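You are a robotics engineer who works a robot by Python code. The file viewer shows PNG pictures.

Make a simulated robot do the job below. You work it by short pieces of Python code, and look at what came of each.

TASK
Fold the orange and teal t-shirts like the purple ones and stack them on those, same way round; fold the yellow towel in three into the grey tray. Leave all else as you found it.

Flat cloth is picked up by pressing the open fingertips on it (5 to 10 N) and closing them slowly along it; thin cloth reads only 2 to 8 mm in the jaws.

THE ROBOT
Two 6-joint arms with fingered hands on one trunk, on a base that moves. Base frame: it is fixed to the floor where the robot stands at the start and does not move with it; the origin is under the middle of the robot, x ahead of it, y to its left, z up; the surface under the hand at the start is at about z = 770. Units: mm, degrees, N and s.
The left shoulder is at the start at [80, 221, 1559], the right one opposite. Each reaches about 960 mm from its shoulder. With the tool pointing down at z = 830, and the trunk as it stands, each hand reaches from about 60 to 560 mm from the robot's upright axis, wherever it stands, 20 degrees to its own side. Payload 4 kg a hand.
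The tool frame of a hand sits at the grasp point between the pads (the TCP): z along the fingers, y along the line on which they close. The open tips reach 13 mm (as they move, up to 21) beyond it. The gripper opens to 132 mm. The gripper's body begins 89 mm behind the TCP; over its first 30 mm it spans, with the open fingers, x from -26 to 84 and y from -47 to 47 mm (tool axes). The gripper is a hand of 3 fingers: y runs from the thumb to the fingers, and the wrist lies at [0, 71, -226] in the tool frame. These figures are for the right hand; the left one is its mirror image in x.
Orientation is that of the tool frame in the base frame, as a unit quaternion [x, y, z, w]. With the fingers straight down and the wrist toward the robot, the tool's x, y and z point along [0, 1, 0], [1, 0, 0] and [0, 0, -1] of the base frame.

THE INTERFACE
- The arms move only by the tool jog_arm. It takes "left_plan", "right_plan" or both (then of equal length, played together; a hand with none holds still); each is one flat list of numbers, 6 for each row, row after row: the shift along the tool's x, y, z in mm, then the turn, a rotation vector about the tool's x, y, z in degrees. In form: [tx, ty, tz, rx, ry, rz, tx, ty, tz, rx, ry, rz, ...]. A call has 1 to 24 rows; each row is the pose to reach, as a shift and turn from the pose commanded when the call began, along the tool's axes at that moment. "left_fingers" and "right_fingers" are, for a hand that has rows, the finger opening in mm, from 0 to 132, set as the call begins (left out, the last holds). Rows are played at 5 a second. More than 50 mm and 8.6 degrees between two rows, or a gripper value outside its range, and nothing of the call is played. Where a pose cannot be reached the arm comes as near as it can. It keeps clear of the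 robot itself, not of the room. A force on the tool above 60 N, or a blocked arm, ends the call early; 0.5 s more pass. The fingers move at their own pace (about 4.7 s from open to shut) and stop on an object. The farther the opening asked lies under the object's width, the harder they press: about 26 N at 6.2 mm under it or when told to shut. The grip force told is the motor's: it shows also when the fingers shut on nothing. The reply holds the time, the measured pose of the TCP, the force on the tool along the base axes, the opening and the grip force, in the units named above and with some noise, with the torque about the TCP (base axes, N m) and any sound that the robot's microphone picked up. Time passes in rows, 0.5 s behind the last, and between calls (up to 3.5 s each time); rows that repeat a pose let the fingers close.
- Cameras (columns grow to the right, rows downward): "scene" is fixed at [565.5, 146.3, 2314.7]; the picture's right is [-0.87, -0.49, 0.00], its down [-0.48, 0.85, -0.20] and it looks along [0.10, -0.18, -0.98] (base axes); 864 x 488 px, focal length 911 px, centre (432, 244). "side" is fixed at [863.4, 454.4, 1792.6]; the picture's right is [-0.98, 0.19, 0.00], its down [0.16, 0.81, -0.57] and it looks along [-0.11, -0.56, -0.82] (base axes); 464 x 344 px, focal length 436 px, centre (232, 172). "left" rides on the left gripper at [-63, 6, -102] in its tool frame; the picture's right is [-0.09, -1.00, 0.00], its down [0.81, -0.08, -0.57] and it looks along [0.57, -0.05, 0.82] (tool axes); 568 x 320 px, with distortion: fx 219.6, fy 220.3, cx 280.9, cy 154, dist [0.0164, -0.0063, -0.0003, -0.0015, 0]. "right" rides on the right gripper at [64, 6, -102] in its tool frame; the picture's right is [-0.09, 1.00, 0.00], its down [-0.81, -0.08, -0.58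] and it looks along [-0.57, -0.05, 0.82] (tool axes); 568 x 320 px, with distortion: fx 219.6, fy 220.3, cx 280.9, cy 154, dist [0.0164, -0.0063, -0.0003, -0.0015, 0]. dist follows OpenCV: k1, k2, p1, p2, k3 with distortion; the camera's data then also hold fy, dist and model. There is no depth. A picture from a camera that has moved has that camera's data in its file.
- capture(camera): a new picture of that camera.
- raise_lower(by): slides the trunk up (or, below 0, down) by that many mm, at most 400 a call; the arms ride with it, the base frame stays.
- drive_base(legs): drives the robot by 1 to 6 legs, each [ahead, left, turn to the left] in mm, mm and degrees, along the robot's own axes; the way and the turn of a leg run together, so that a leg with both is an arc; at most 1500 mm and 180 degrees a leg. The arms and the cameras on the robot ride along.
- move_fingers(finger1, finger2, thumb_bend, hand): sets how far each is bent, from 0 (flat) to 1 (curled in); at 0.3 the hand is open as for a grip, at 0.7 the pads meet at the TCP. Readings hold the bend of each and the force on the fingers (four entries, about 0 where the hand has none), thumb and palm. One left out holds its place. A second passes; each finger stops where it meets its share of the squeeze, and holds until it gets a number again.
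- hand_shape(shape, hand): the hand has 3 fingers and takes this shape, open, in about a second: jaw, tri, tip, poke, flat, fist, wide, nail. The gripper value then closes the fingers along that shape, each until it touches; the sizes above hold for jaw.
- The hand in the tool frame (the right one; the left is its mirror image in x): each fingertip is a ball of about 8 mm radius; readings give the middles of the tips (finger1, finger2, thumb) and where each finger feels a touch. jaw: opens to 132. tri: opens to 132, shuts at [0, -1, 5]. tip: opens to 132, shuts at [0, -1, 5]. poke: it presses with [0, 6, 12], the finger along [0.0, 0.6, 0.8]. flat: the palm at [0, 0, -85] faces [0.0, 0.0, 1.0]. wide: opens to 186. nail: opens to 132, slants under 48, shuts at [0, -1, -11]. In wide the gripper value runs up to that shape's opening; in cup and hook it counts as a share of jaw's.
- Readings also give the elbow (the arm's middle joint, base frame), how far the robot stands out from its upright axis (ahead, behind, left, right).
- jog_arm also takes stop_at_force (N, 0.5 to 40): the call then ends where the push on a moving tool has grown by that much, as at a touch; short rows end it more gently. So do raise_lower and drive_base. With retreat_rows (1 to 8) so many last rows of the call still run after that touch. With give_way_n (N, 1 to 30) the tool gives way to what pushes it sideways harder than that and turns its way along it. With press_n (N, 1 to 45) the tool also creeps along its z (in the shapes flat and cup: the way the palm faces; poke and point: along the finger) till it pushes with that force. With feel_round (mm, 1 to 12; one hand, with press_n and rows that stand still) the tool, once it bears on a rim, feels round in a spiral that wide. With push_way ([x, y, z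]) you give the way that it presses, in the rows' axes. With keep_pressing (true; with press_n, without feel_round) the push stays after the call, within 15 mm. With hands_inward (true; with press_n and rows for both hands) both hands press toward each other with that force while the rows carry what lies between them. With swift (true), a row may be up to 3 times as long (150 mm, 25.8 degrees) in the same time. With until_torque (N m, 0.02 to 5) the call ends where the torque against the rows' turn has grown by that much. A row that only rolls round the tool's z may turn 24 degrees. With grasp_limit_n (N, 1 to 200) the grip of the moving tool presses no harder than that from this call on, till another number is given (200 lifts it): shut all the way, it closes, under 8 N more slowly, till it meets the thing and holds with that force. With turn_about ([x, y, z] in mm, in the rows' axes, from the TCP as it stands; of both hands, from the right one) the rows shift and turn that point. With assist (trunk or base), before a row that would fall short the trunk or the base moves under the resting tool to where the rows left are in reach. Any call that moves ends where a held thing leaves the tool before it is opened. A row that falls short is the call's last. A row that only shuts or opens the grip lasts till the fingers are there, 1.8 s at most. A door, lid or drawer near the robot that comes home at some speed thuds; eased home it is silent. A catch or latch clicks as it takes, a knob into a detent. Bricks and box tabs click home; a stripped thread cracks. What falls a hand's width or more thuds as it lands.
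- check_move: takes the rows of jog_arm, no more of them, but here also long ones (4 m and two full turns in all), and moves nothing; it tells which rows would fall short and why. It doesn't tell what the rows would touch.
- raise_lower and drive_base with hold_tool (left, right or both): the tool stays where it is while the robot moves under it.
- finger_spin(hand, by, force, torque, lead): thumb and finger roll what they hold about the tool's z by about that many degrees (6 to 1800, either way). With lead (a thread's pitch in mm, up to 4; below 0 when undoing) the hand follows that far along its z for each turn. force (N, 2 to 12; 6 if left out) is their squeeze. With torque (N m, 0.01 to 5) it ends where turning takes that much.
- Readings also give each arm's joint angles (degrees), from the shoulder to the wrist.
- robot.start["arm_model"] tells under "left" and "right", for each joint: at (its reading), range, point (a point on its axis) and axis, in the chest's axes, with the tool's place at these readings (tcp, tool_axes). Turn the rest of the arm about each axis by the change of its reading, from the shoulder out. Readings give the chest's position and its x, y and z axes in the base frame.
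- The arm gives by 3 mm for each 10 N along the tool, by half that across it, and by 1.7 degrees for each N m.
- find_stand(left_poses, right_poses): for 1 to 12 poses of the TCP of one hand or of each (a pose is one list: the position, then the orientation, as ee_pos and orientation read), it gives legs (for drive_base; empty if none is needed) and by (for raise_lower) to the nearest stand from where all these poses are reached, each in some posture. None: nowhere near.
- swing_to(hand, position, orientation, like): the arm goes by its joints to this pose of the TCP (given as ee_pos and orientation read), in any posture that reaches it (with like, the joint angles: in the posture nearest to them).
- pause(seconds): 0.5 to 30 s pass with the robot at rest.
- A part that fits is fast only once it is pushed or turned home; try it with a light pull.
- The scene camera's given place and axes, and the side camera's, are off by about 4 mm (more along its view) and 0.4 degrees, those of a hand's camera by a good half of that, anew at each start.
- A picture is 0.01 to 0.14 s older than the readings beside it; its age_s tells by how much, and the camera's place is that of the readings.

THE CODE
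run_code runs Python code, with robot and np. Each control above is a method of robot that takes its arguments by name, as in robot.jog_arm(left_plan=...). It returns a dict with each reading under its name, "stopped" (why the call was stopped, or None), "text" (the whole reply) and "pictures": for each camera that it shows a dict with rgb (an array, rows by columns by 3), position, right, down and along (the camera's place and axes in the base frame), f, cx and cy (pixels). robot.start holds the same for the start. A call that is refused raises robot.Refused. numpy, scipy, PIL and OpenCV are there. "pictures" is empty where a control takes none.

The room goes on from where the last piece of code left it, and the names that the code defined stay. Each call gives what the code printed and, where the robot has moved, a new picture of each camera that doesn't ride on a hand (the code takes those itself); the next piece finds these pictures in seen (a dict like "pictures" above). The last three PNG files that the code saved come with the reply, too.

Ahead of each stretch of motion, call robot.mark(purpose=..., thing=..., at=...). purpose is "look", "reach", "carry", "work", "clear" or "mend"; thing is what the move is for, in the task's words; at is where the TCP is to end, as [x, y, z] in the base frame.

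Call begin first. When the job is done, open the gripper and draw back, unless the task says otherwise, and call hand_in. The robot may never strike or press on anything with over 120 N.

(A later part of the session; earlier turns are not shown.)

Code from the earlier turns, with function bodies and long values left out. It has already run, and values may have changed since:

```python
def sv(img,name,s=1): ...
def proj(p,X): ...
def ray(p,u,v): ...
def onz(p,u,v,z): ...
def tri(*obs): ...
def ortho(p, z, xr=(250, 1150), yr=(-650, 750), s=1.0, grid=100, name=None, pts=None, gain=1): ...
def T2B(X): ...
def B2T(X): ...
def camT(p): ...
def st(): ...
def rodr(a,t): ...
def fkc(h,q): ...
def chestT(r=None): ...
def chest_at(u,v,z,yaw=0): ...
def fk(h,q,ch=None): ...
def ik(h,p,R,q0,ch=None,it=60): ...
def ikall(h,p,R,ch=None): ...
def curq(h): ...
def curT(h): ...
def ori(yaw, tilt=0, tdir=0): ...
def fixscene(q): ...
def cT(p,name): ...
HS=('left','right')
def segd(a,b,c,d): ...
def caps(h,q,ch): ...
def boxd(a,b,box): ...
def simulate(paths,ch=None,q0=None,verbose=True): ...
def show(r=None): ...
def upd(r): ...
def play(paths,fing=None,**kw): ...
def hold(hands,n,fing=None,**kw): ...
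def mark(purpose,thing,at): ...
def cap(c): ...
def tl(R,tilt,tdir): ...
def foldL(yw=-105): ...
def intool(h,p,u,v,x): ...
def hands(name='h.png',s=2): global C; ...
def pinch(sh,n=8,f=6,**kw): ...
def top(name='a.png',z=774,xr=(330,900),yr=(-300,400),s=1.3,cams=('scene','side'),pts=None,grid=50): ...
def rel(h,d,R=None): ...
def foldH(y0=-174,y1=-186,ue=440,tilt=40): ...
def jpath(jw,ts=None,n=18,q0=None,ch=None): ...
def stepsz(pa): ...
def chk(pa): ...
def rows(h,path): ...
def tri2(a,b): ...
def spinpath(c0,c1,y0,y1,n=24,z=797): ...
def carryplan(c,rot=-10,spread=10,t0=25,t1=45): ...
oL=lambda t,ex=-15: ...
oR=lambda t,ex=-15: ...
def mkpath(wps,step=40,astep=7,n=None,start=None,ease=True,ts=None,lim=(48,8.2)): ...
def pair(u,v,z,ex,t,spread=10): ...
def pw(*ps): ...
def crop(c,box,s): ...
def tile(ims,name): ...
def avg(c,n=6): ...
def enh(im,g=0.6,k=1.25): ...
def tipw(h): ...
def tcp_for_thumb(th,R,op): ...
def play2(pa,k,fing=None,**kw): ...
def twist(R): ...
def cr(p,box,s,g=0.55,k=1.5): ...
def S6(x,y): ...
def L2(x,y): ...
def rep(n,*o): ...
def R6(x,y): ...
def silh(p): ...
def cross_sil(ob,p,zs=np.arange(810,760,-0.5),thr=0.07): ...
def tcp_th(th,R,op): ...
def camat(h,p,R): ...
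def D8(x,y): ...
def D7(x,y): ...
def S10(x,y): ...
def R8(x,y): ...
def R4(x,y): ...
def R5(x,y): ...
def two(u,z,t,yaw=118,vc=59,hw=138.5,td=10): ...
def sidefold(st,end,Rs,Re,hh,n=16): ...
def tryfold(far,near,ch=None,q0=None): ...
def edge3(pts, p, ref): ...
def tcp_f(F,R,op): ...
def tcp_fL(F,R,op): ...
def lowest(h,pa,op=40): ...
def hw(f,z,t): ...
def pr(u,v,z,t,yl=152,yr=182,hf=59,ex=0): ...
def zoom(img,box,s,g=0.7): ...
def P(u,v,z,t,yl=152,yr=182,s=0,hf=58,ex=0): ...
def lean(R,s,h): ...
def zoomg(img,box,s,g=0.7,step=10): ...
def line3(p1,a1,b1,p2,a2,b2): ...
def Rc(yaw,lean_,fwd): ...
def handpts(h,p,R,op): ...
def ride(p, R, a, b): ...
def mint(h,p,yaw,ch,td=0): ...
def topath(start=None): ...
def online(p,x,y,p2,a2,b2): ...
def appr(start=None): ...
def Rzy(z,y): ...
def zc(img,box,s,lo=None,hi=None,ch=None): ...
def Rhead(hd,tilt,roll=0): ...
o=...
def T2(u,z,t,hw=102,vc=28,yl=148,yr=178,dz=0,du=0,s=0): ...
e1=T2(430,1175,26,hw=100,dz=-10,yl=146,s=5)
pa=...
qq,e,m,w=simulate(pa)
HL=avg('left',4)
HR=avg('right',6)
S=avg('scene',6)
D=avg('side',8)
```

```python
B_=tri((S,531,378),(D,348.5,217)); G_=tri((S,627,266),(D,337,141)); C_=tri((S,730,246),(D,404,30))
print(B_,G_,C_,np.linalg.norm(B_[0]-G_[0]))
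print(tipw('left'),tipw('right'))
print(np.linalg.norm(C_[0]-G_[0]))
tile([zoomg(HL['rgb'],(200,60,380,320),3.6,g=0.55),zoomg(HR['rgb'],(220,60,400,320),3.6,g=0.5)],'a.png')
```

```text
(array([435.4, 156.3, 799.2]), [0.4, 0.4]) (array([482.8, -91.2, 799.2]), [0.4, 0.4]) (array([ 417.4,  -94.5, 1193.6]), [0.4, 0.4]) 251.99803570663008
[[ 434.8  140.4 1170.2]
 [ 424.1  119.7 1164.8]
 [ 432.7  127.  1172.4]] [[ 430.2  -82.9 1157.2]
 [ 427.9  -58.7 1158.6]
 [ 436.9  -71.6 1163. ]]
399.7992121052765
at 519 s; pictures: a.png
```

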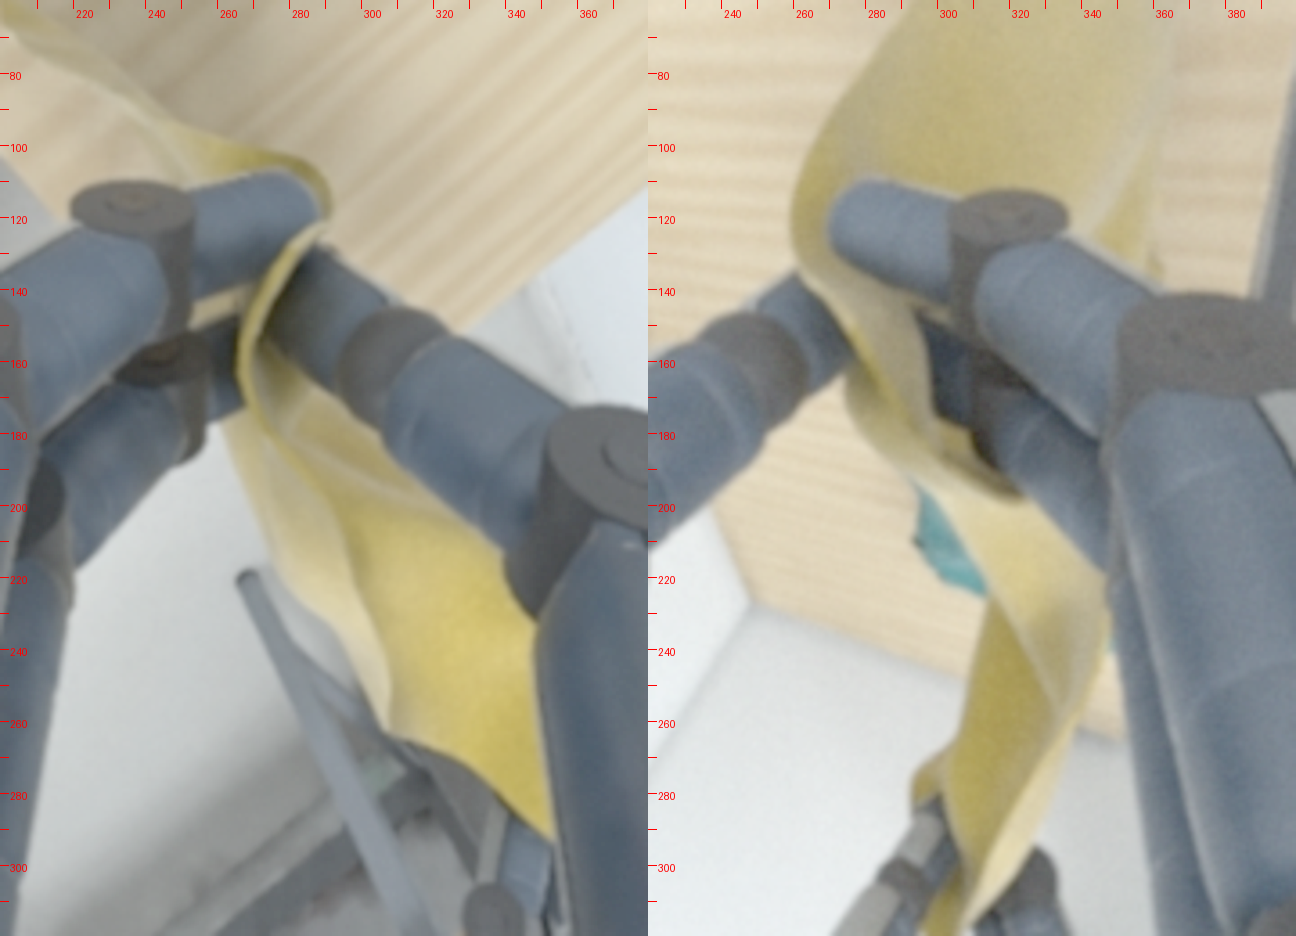

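```python
def TT(u,z,t,hw=108,yl=146,yr=178,s=5,dz=-8,du=0,vc=28): return T2(u,z,t,hw=hw,vc=vc,yl=yl,yr=yr,dz=dz,du=du,s=s)
pa=mkpath(pw(TT(375,1165,24,hw=106,yl=143),TT(328,1125,18,hw=108,yl=140)),step=22,astep=4)
qq,e,m,w=simulate(pa)
c2=chest_at(-17,25,1410,0)
st2={h:(pa[h][-1][0]-np.array([0,0,160]),pa[h][-1][1]) for h in HS}
pb=mkpath(pw(TT(420,930,16,yl=146),TT(560,880,16,yl=152),TT(690,840,20,yl=156),TT(755,820,24,yl=158)),step=32,astep=4,start=st2)
simulate(pb,ch=c2,q0=qq)
if max(e.values())<1 and chk(pa):
    mark('work','yellow towel',(755,136,820))
    r=play(pa); show()
    if not r['stopped']:
        r=upd(robot.raise_lower(by=-160)); show()
    hands()
```

```text
rows 7 ikerr {'left': 0.1, 'right': 0.2} margin {'left': (2, 2, 3), 'right': (4, 2, 3)} jump {'left': 3, 'right': 3} clear {} qend {'left': [-17, -31, 144, 17, -61, 153], 'right': [-37, -33, 141, -33, -60, -136]}
 rows 16 ikerr {'left': 0.1, 'right': 0.1} margin {'left': (5, 2, 0), 'right': (7, 2, 0)} jump {'left': 9, 'right': 10} clear {} qend {'left': [-7, 32, 45, 37, -20, 134], 'right': [-10, 31, 44, -31, -13, -141]}
every row is in reach
left T [ 327.   135.6 1125.8] z [ 0.25 -0.06 -0.97] yaw 139 F [-0.2  0.   1.2] gap 0.0 grip 25.3 ff [0.1, 0.0, 0.1, 0.0, 0.0, 0.0] tips [[-12.1, 5.1, 5.4], [12.0, 4.3, 5.6], [0.2, -2.7, 3.2]] q [-18, -32, 144, 16, -61, 154]
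right T [ 327.5  -80.8 1116.9] z [ 0.31  0.08 -0.95] yaw 178 F [ 0.6  0.7 -0.9] gap 0.0 grip 26.2 ff [0.0, 0.0, 0.1, 0.1, 0.1, 0.0] tips [[12.0, 2.4, 5.6], [-12.2, 5.0, 5.5], [0.1, -5.6, 4.4]] q [-37, -33, 142, -34, -60, -136]
t 521.4 chest [ -18.   25. 1570.] head 0.10000000000000142 stopped None
left T [327.2 136.  966.4] z [ 0.25 -0.06 -0.97] yaw 139 F [-0.5  0.4  0.3] gap 0.0 grip 25.9 ff [0.0, 0.0, 0.0, 0.0, 0.0, 0.0] tips [[-12.1, 5.1, 5.4], [12.0, 4.3, 5.6], [0.2, -2.7, 3.2]] q [-18, -32, 144, 16, -61, 154]
right T [328.  -80.2 957.5] z [ 0.31  0.09 -0.95] yaw 178 F [ 0.4  1.  -0.6] gap 0.0 grip 26.2 ff [0.0, 0.0, 0.0, 0.0, 0.1, 0.0] tips [[12.0, 2.4, 5.6], [-12.2, 5.0, 5.5], [0.1, -5.6, 4.4]] q [-37, -33, 142, -33, -60, -136]
t 524.0 chest [ -18.   25. 1410.] head 0.10000000000000142 stopped None
at 524 s; pictures: scene, side, h.png
```

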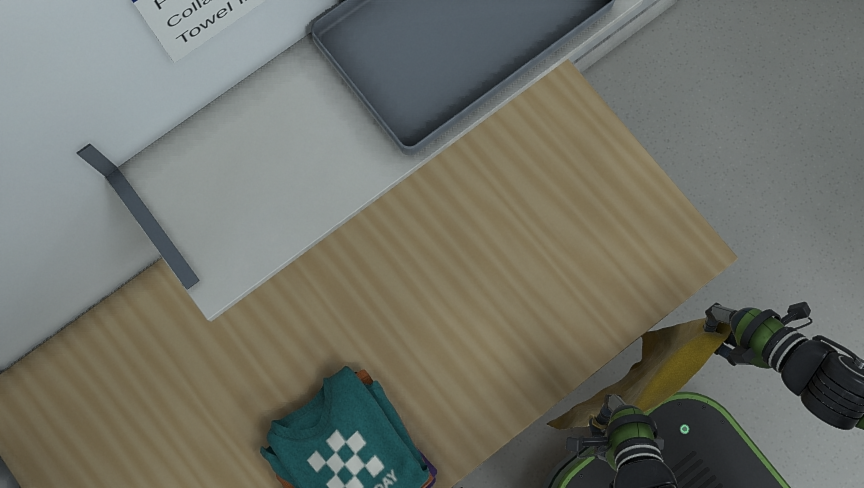

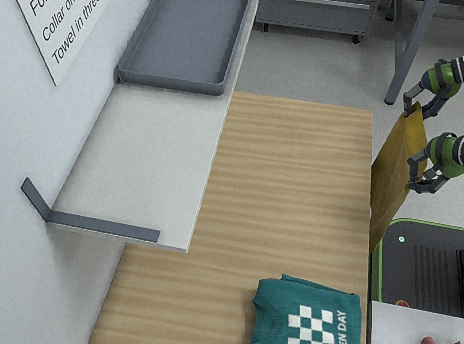

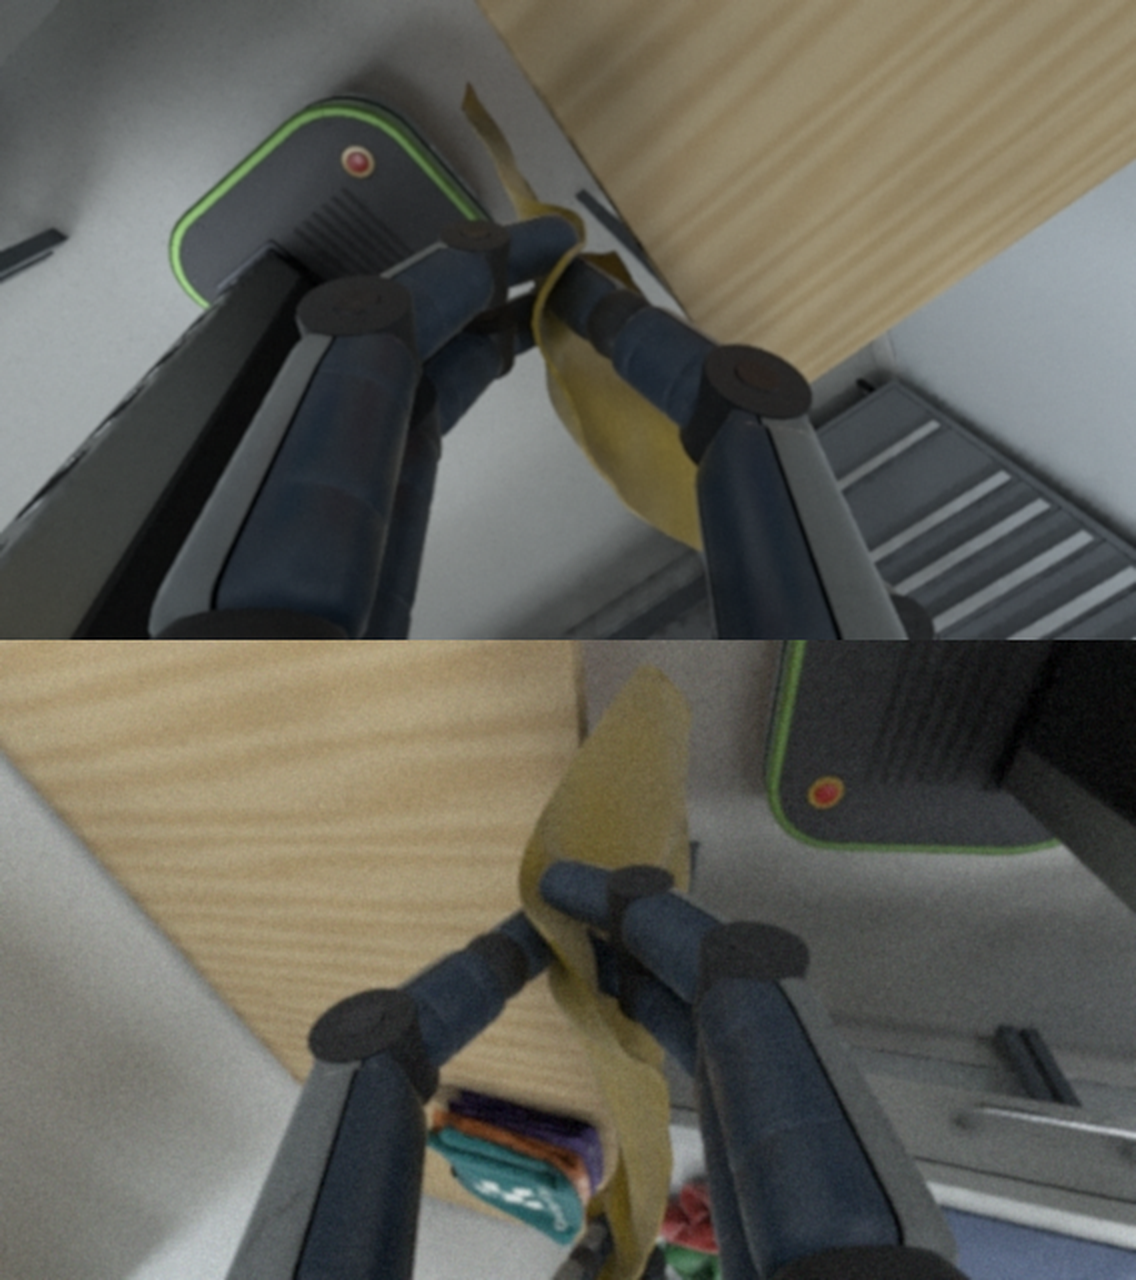

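```python
pb=mkpath(pw(TT(420,928,16,hw=110,yl=146,dz=-7,du=-3),TT(560,875,16,hw=111,yl=152,dz=-4,du=-7),TT(690,835,20,hw=111,yl=156,dz=-1,du=-9),TT(765,815,24,hw=111,yl=158,dz=0,du=-9)),step=30,astep=4)
qq,e,m,w=simulate(pb)
if max(e.values())<1 and chk(pb):
    r=play(pb); show()
    hands(); top('a.png',z=773,xr=(340,860),yr=(-200,260),s=1.6)
```

```text
rows 17 ikerr {'left': 0.1, 'right': 0.1} margin {'left': (5, 2, 0), 'right': (7, 2, 0)} jump {'left': 10, 'right': 9} clear {} qend {'left': [-6, 36, 38, 45, -17, 125], 'right': [-10, 31, 44, -29, -14, -143]}
every row is in reach
left T [766.3 139.2 815.1] z [ 0.37 -0.08 -0.92] yaw 156 F [-0.7 -0.2  0.9] gap 0.0 grip 25.5 ff [0.1, 0.0, 0.0, 0.0, 0.1, 0.1] tips [[-12.1, 5.1, 5.4], [11.9, 2.8, 6.3], [0.1, -1.3, 2.2]] q [-6, 33, 43, 40, -19, 130]
right T [756.7 -83.7 814.4] z [ 0.41  0.09 -0.91] yaw 178 F [ 0.2  0.8 -1.3] gap 0.0 grip 26.0 ff [0.0, 0.0, 0.0, 0.0, 0.0, 0.1] tips [[12.0, 2.4, 5.6], [-12.2, 5.0, 5.5], [0.1, -5.6, 4.4]] q [-10, 29, 48, -26, -15, -146]
t 528.8 chest [ -14.   25. 1410.] head 0.10000000000000142 stopped None
at 529 s; pictures: scene, side, h.png, a.png
```

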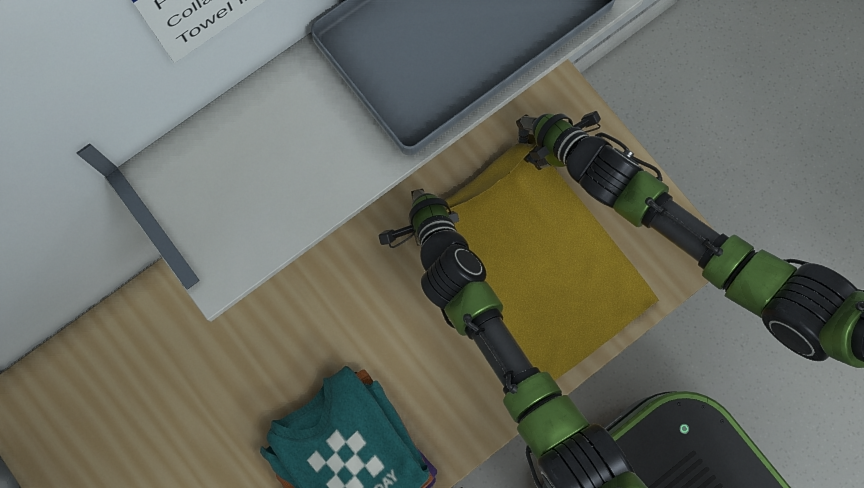

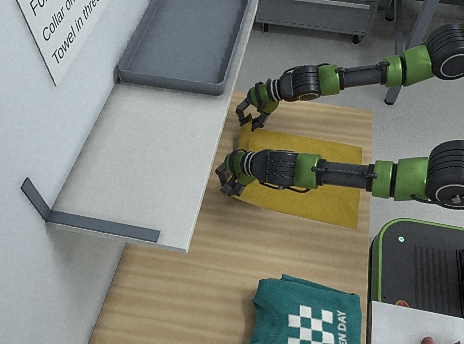

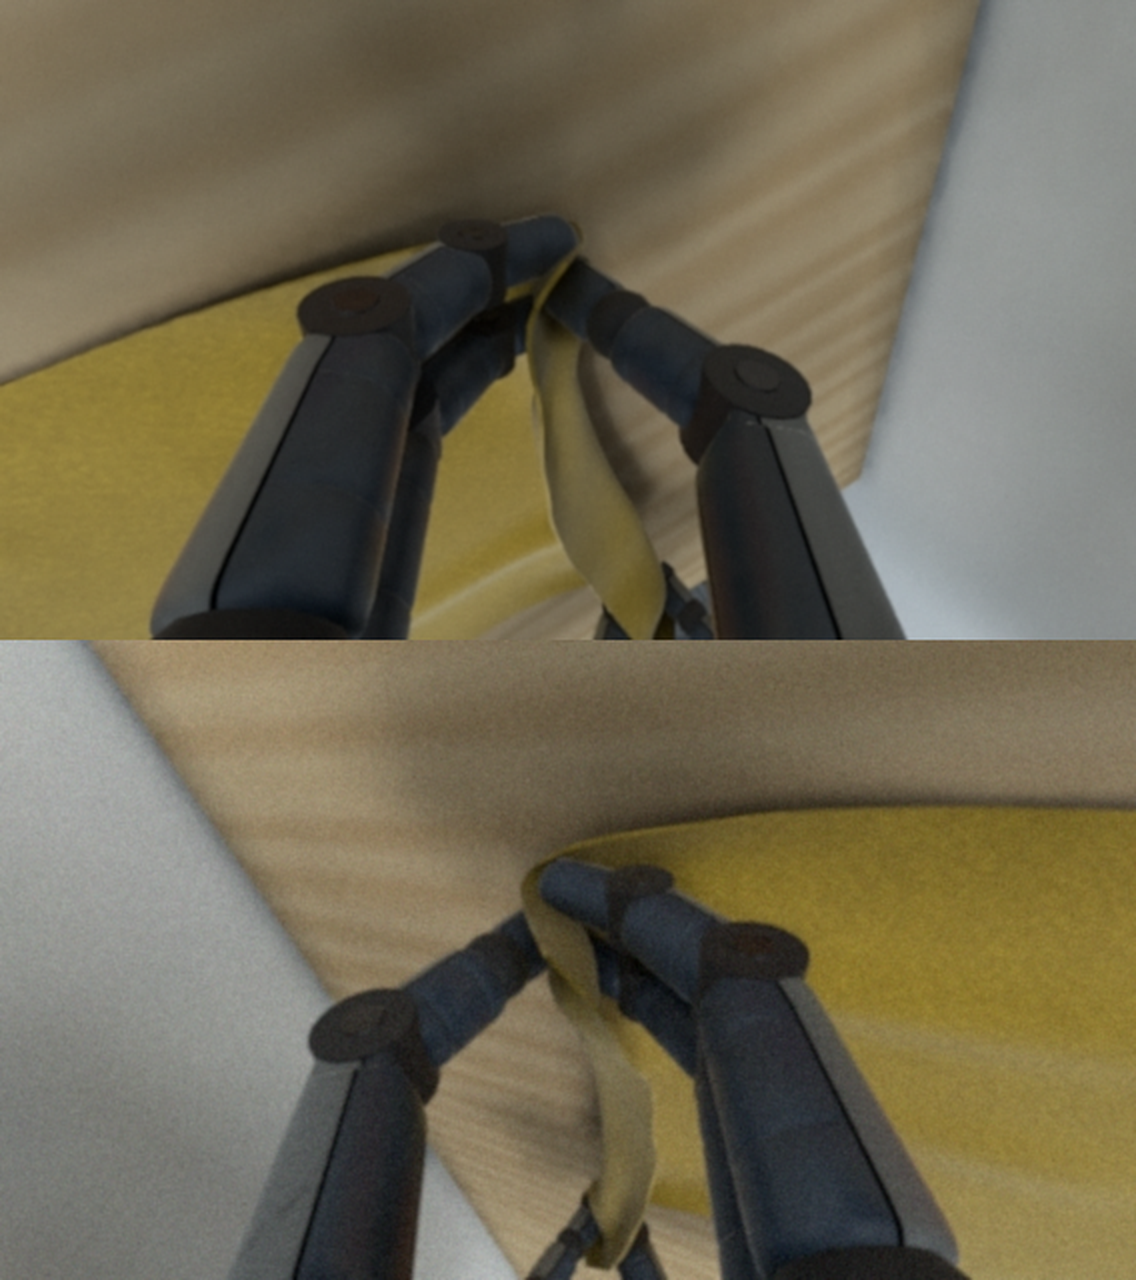

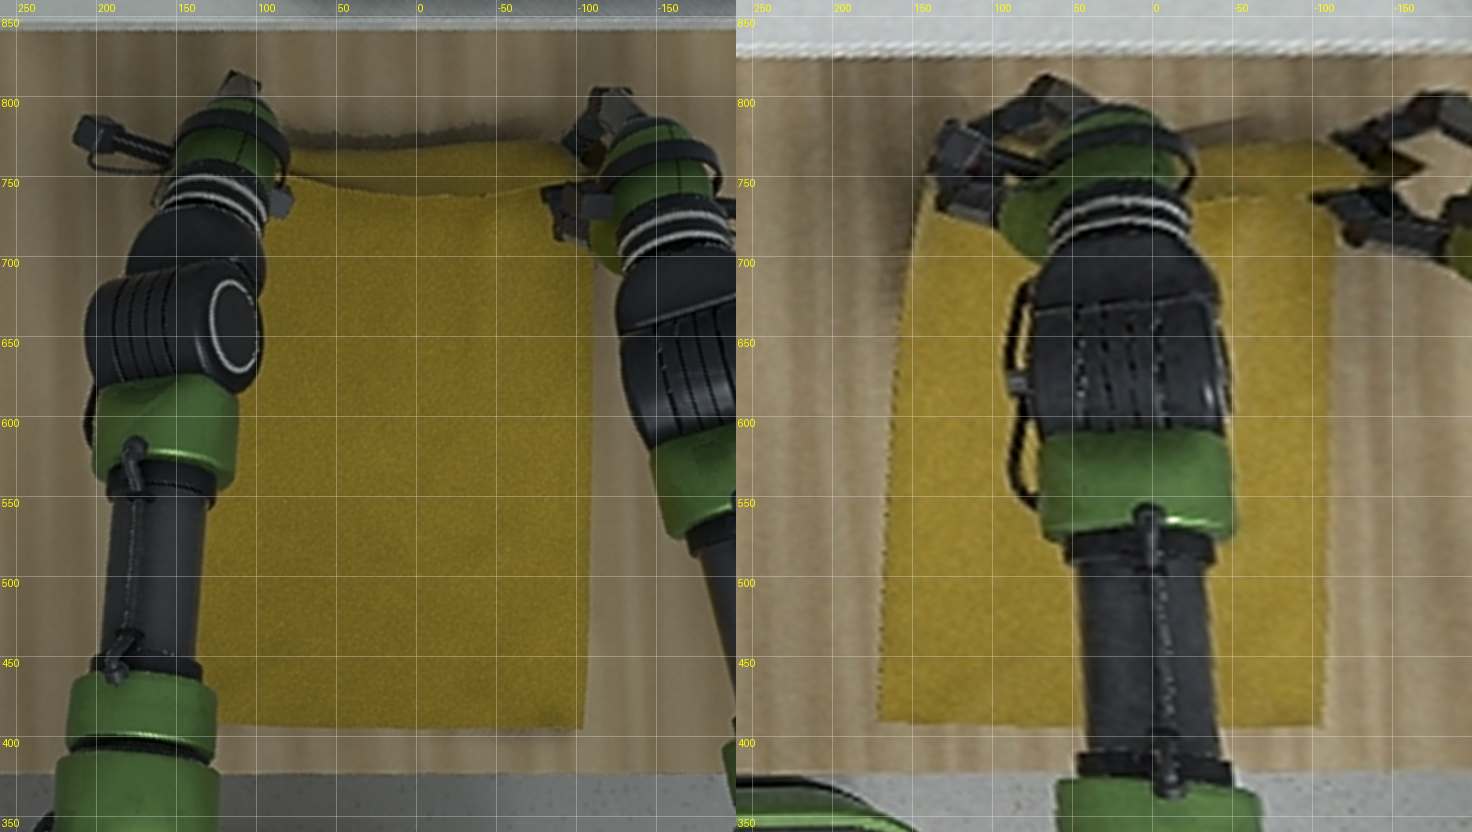

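```python
pb=mkpath(pw(TT(742,840,26,hw=112,yl=160,dz=-2,du=-7,vc=29),TT(680,852,30,hw=112,yl=162,dz=-6,du=0,vc=29),TT(618,828,34,hw=112,yl=164,dz=-3,du=8,vc=30),TT(577,797,36,hw=112,yl=165,dz=0,du=10,vc=30)),step=22,astep=4)
qq,e,m,w=simulate(pb); print(lowest('left',pb,4)[-3:])
if max(e.values())<1 and chk(pb):
    mark('work','yellow towel',(577,142,797))
    r=play(pb); show()
    hands(); top('a.png',z=776,xr=(340,860),yr=(-200,260),s=1.6)
```

```text
rows 12 ikerr {'left': 0.3, 'right': 0.2} margin {'left': (16, 5, 7), 'right': (22, 5, 1)} jump {'left': 9, 'right': 10} clear {} qend {'left': [-11, -5, 85, 21, -7, 153], 'right': [-16, -3, 83, -73, -14, -99]}
[794, 783, 777]
every row is in reach
left T [576.6 141.  795.9] z [ 0.57 -0.08 -0.82] yaw 162 F [-0.3  0.4  0.5] gap 0.0 grip 25.8 ff [0.1, 0.1, 0.1, 0.1, 0.1, 0.0] tips [[-12.2, 6.0, 5.9], [11.6, 4.1, 6.9], [0.1, -1.3, 2.2]] q [-12, -5, 86, 20, -6, 155]
right T [586.8 -82.4 797.6] z [ 0.59  0.09 -0.8 ] yaw 177 F [ 0.5  1.1 -1.8] gap 0.0 grip 26.4 ff [0.0, 0.0, 0.1, 0.1, 0.0, 0.0] tips [[12.0, 2.4, 5.6], [-12.2, 5.0, 5.5], [0.1, -5.6, 4.4]] q [-16, -3, 83, -72, -14, -100]
t 532.7 chest [ -16.   25. 1410.] head 0.10000000000000142 stopped None
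at 533 s; pictures: scene, side, h.png, a.png
```

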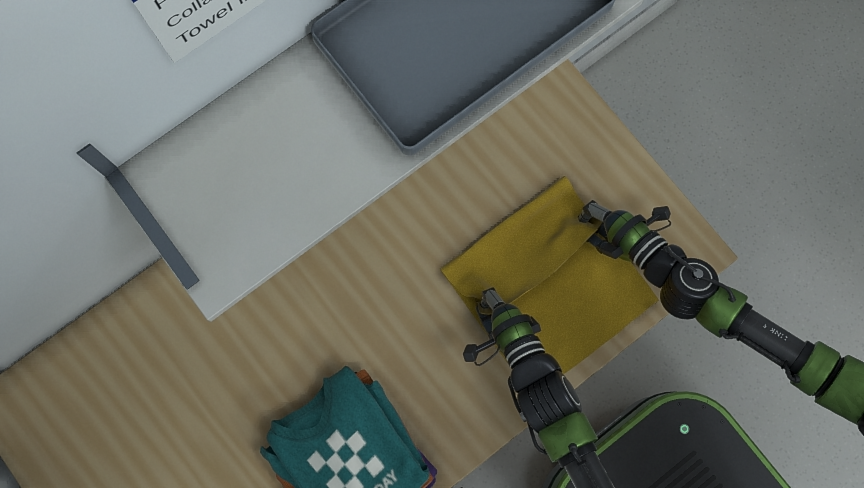

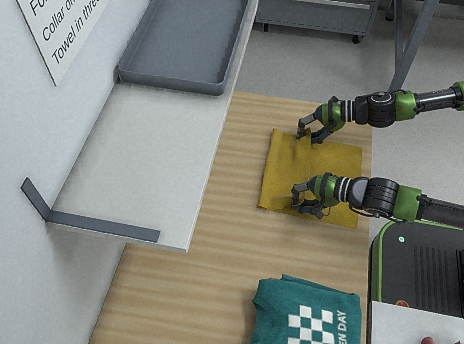

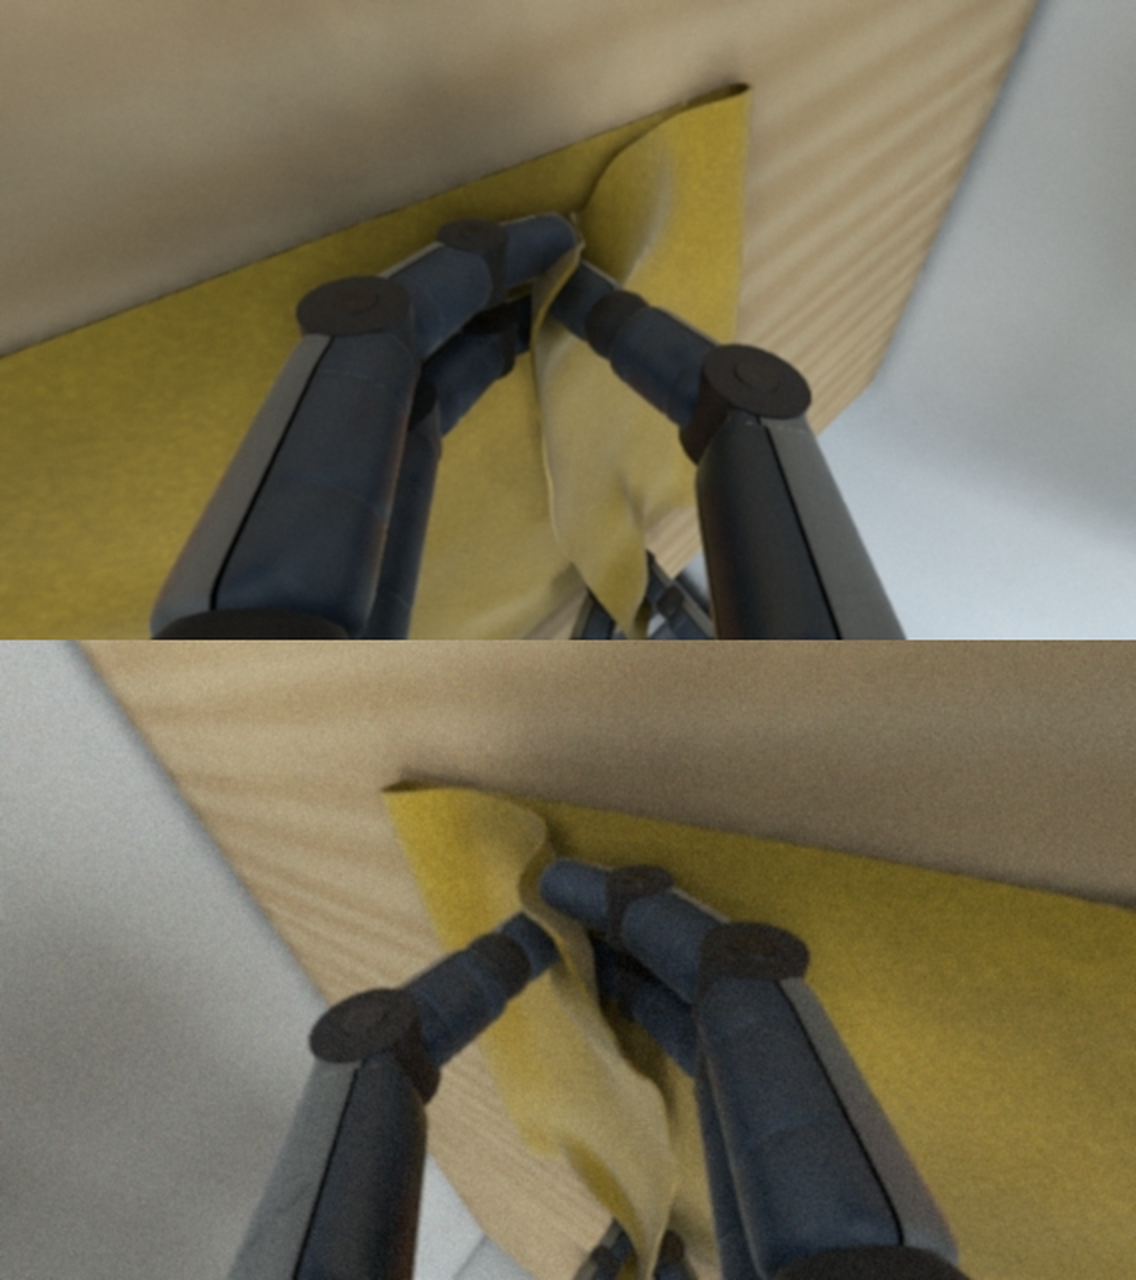

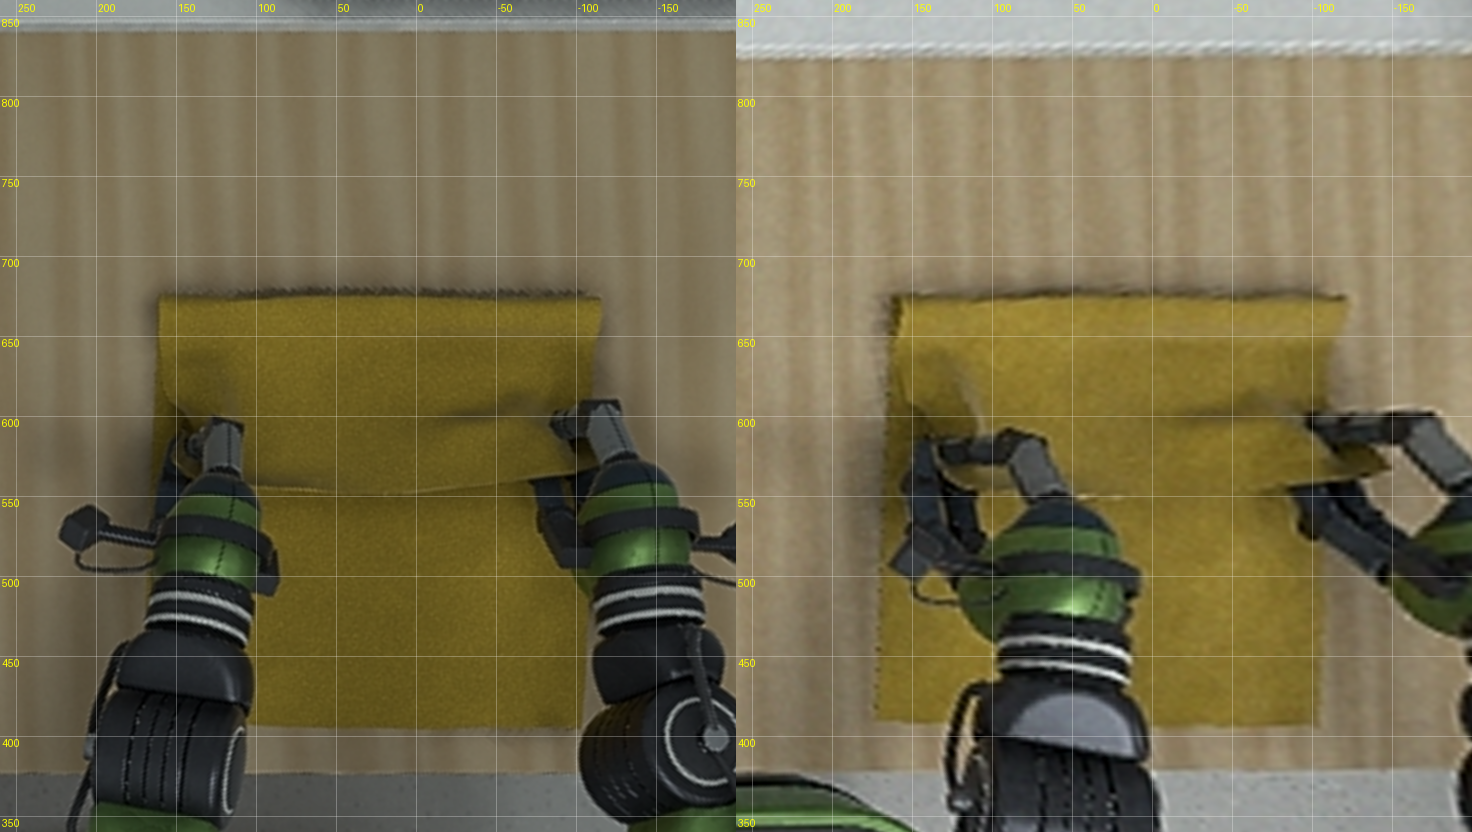

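```python
op=26
RL2=ori(157,0,0); RR2=ori(184,0,0)
gL=tcp_f((418,153,790),RL2,op); gR=tcp_f((411.5,-86,790),RR2,op); print(gL,gR)
kw=dict(hw=113,yl=165,dz=0,du=10,vc=30)
w1=[TT(576,800,36,**kw),TT(573,803,36,**kw),TT(556,805,35,**kw),TT(515,814,26,hw=114,yl=162,dz=0,du=5,vc=31,s=3),
    {'left':(gL+np.array([14,0,20]),ori(157,7,0)),'right':(gR+np.array([14,0,20]),ori(183,7,0))},{'left':(gL,RL2),'right':(gR,RR2)}]
pa=mkpath(pw(*w1),n=15,ts=[1.6,1.8,1.6,2.2,3.4,2])
qq,e,m,w=simulate(pa); print(lowest('left',pa,op))
if max(e.values())<1 and chk(pa):
    mark('reach','yellow towel',gL)
    r=play(pa,fing={'left':op,'right':op}); show()
    print(tipw('left'),tipw('right'))
    hands(); top('a.png',z=776,xr=(340,760),yr=(-200,260),s=1.6)
```

```text
[436.8703495  144.99001187 795.        ] [431.95006303 -84.56999229 795.        ]
 rows 15 ikerr {'left': 0.3, 'right': 0.2} margin {'left': (4, 5, 7), 'right': (11, 5, 13)} jump {'left': 7, 'right': 14} clear {} qend {'left': [-13, -9, 103, 8, -55, 168], 'right': [-19, -9, 103, -12, -56, -161]}
[771, 773, 774, 776, 777, 779, 783, 789, 791, 793, 795, 797, 794, 786, 781]
every row is in reach
left T [437.1 145.7 795.3] z [ 0. -0. -1.] yaw 157 F [-0.4  0.2  0.5] gap 26.7 grip 0.0 ff [0.0, 0.0, 0.0, 0.0, 0.0, 0.1] tips [[-11.7, 21.2, 4.8], [11.8, 21.2, 5.2], [-0.4, -22.9, 3.7]] q [-13, -10, 104, 8, -54, 168]
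right T [431.8 -84.2 794.6] z [ 0. -0. -1.] yaw -176 F [0.3 0.4 0.3] gap 26.9 grip 0.0 ff [0.1, 0.1, 0.1, 0.0, 0.0, 0.0] tips [[11.8, 21.2, 6.1], [-11.7, 20.8, 5.8], [-0.6, -21.8, 4.3]] q [-20, -10, 104, -12, -56, -161]
t 537.0 chest [ -17.   25. 1410.] head 0.10000000000000142 stopped None
[[422.2 164.7 790.4]
 [413.  143.1 790. ]
 [458.4 137.  791.7]] [[411.5 -97.4 788.5]
 [410.3 -74.  788.8]
 [453.5 -82.  790.3]]
at 537 s; pictures: scene, side, h.png, a.png
```

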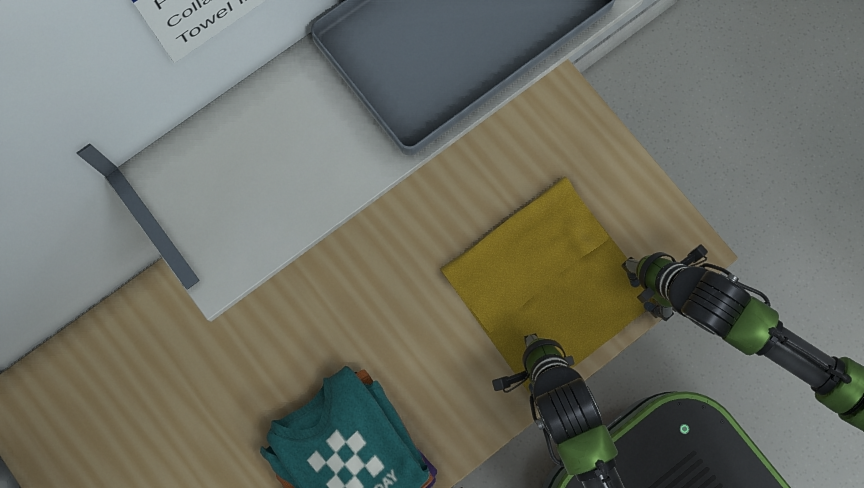

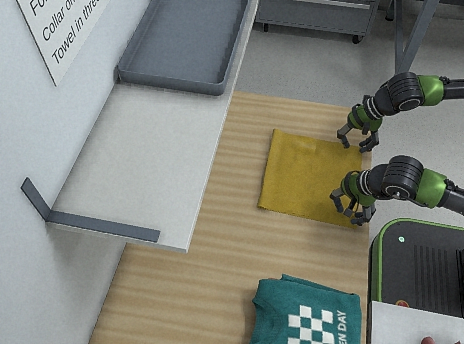

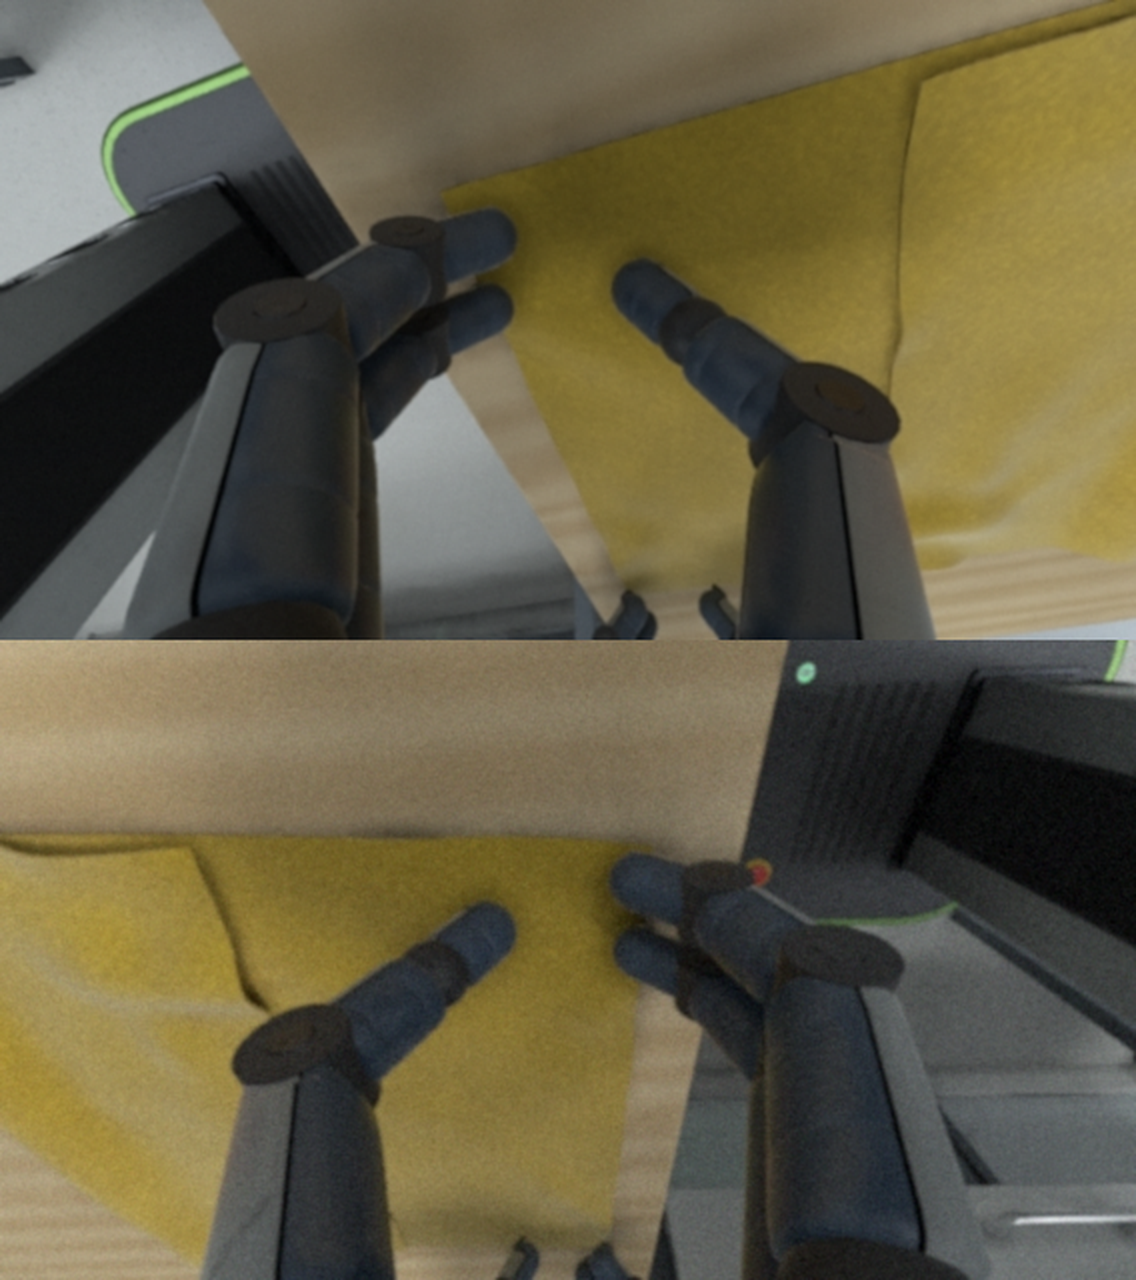

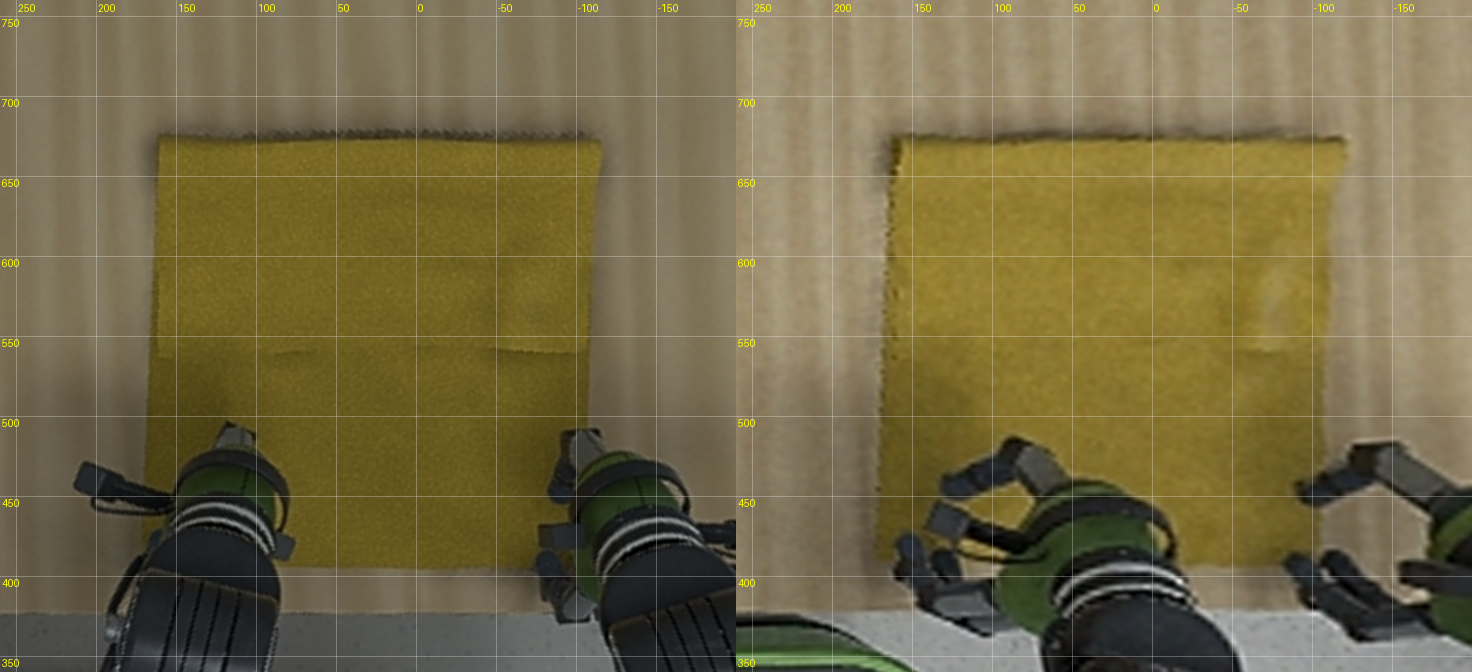

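```python
RL2=ori(157,2,157+180); RR2=ori(184,2,4)
RL2=ori(157,2,157); RR2=ori(184,2,184)   # thumb a little lower
pa=mkpath({'left':[(gL+np.array([1.5,0,-6]),RL2)],'right':[(gR+np.array([0.5,0,-6]),RR2)]},n=2)
for h in HS: pa[h]+=pa[h][-1:]*3
r=play(pa,press_n=6.5); print(tipw('left'),tipw('right'))
r=pinch({'left':-13,'right':-13},n=8,f=6.5); show()
hands()
```

```text
[[423.8 163.9 781.2]
 [414.7 142.3 780.8]
 [460.  136.7 781.6]] [[413.4 -96.8 780.4]
 [412.1 -73.9 780.1]
 [454.9 -83.  780.8]]
left T [450.1 139.8 785.2] z [-0.04  0.02 -1.  ] yaw 157 F [-0.9 -0.6  3.8] gap 0.0 grip 25.2 ff [0.1, 0.0, 0.0, 0.1, 0.1, 0.1] tips [[-11.5, -1.9, 4.9], [12.1, 6.2, 6.2], [0.0, -5.2, 4.2]] q [-14, -6, 99, 7, -56, 169]
right T [445.8 -83.2 785.3] z [-0.04 -0.   -1.  ] yaw -176 F [-0.8  0.9  4.8] gap 0.0 grip 25.9 ff [0.0, 0.0, 0.0, 0.0, 0.0, 0.1] tips [[12.4, 5.1, 5.5], [-12.1, 6.3, 4.6], [-0.4, -6.2, 3.7]] q [-19, -6, 100, -11, -56, -162]
t 540.8 chest [ -18.   25. 1410.] head 0.10000000000000142 stopped None
at 541 s; pictures: scene, side, h.png
```

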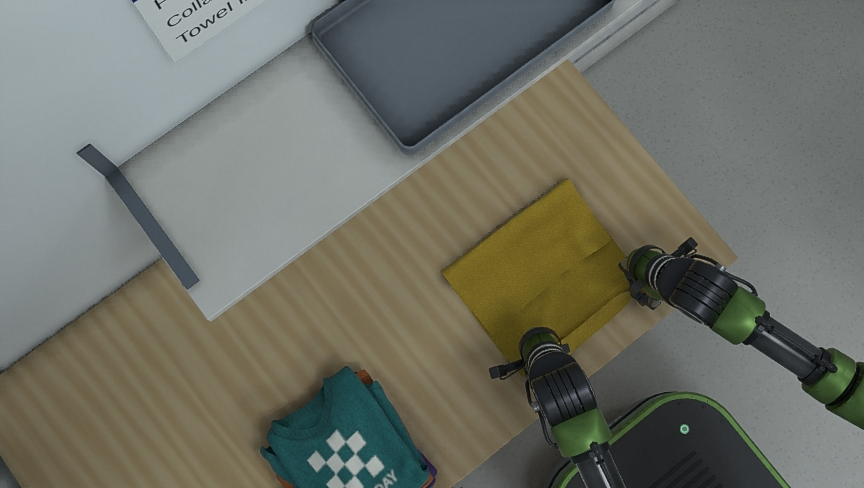

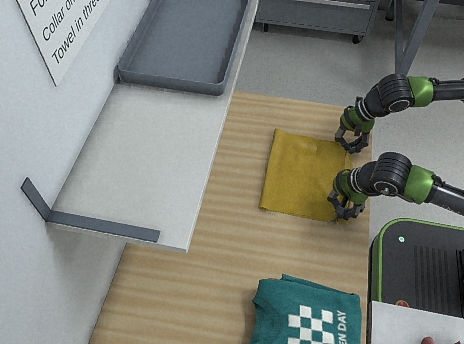

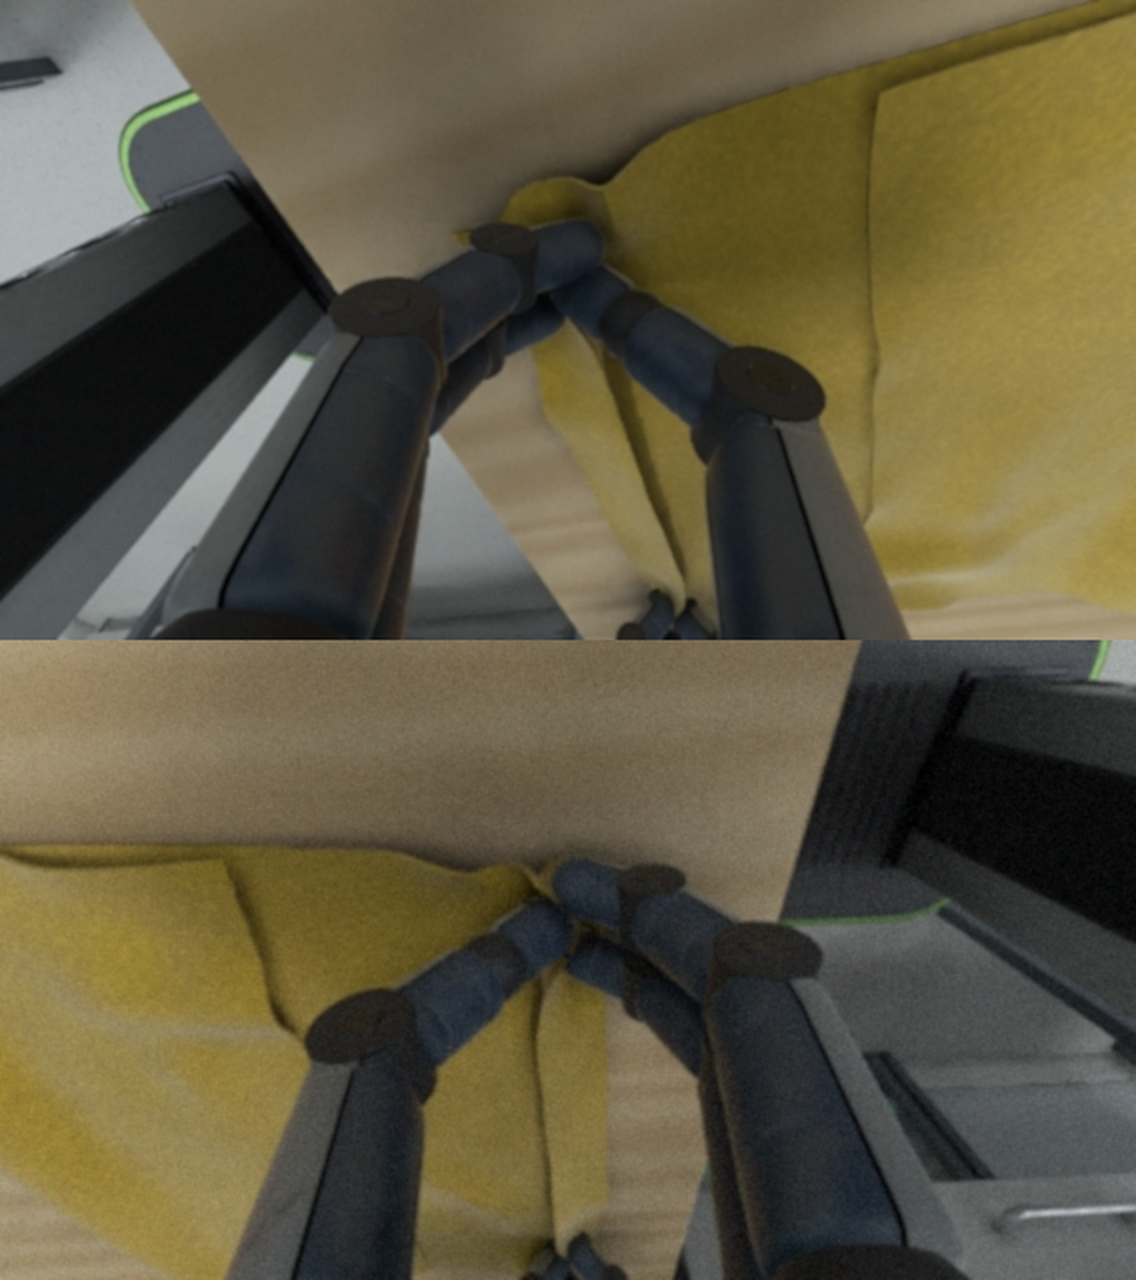

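```python
pl,Rl=curT('left'); pr0,Rr0=curT('right')
def F2(du,z,t,dv=0): return {'left':(np.array([pl[0]+du,pl[1]+dv-1,z]),ori(157,t,0)),'right':(np.array([pr0[0]+du,pr0[1]+dv+1,z]),ori(184,t,0))}
pa=mkpath(pw(F2(2,798,-2),F2(12,818,-3)),n=4)
if chk(pa):
    mark('work','yellow towel',(620,137,803))
    r=play(pa); show(); hands()
```

```text
every row is in reach
left T [461.9 138.7 816.8] z [-0.05 -0.   -1.  ] yaw 157 F [-0.5 -0.  -0.3] gap 0.0 grip 25.6 ff [0.0, 0.1, 0.1, 0.0, 0.0, 0.0] tips [[-11.5, -1.9, 4.9], [12.1, 6.2, 6.2], [0.0, -5.2, 4.2]] q [-13, -4, 102, 8, -62, 169]
right T [457.3 -83.  816.1] z [-0.05 -0.   -1.  ] yaw -176 F [-0.6  0.5  0.2] gap 0.0 grip 25.8 ff [0.0, 0.0, 0.1, 0.1, 0.1, 0.1] tips [[12.4, 5.1, 5.5], [-12.1, 6.3, 4.6], [-0.4, -6.2, 3.7]] q [-18, -4, 103, -9, -62, -164]
t 542.6 chest [ -17.   25. 1410.] head 0.10000000000000142 stopped None
at 543 s; pictures: scene, side, h.png
```

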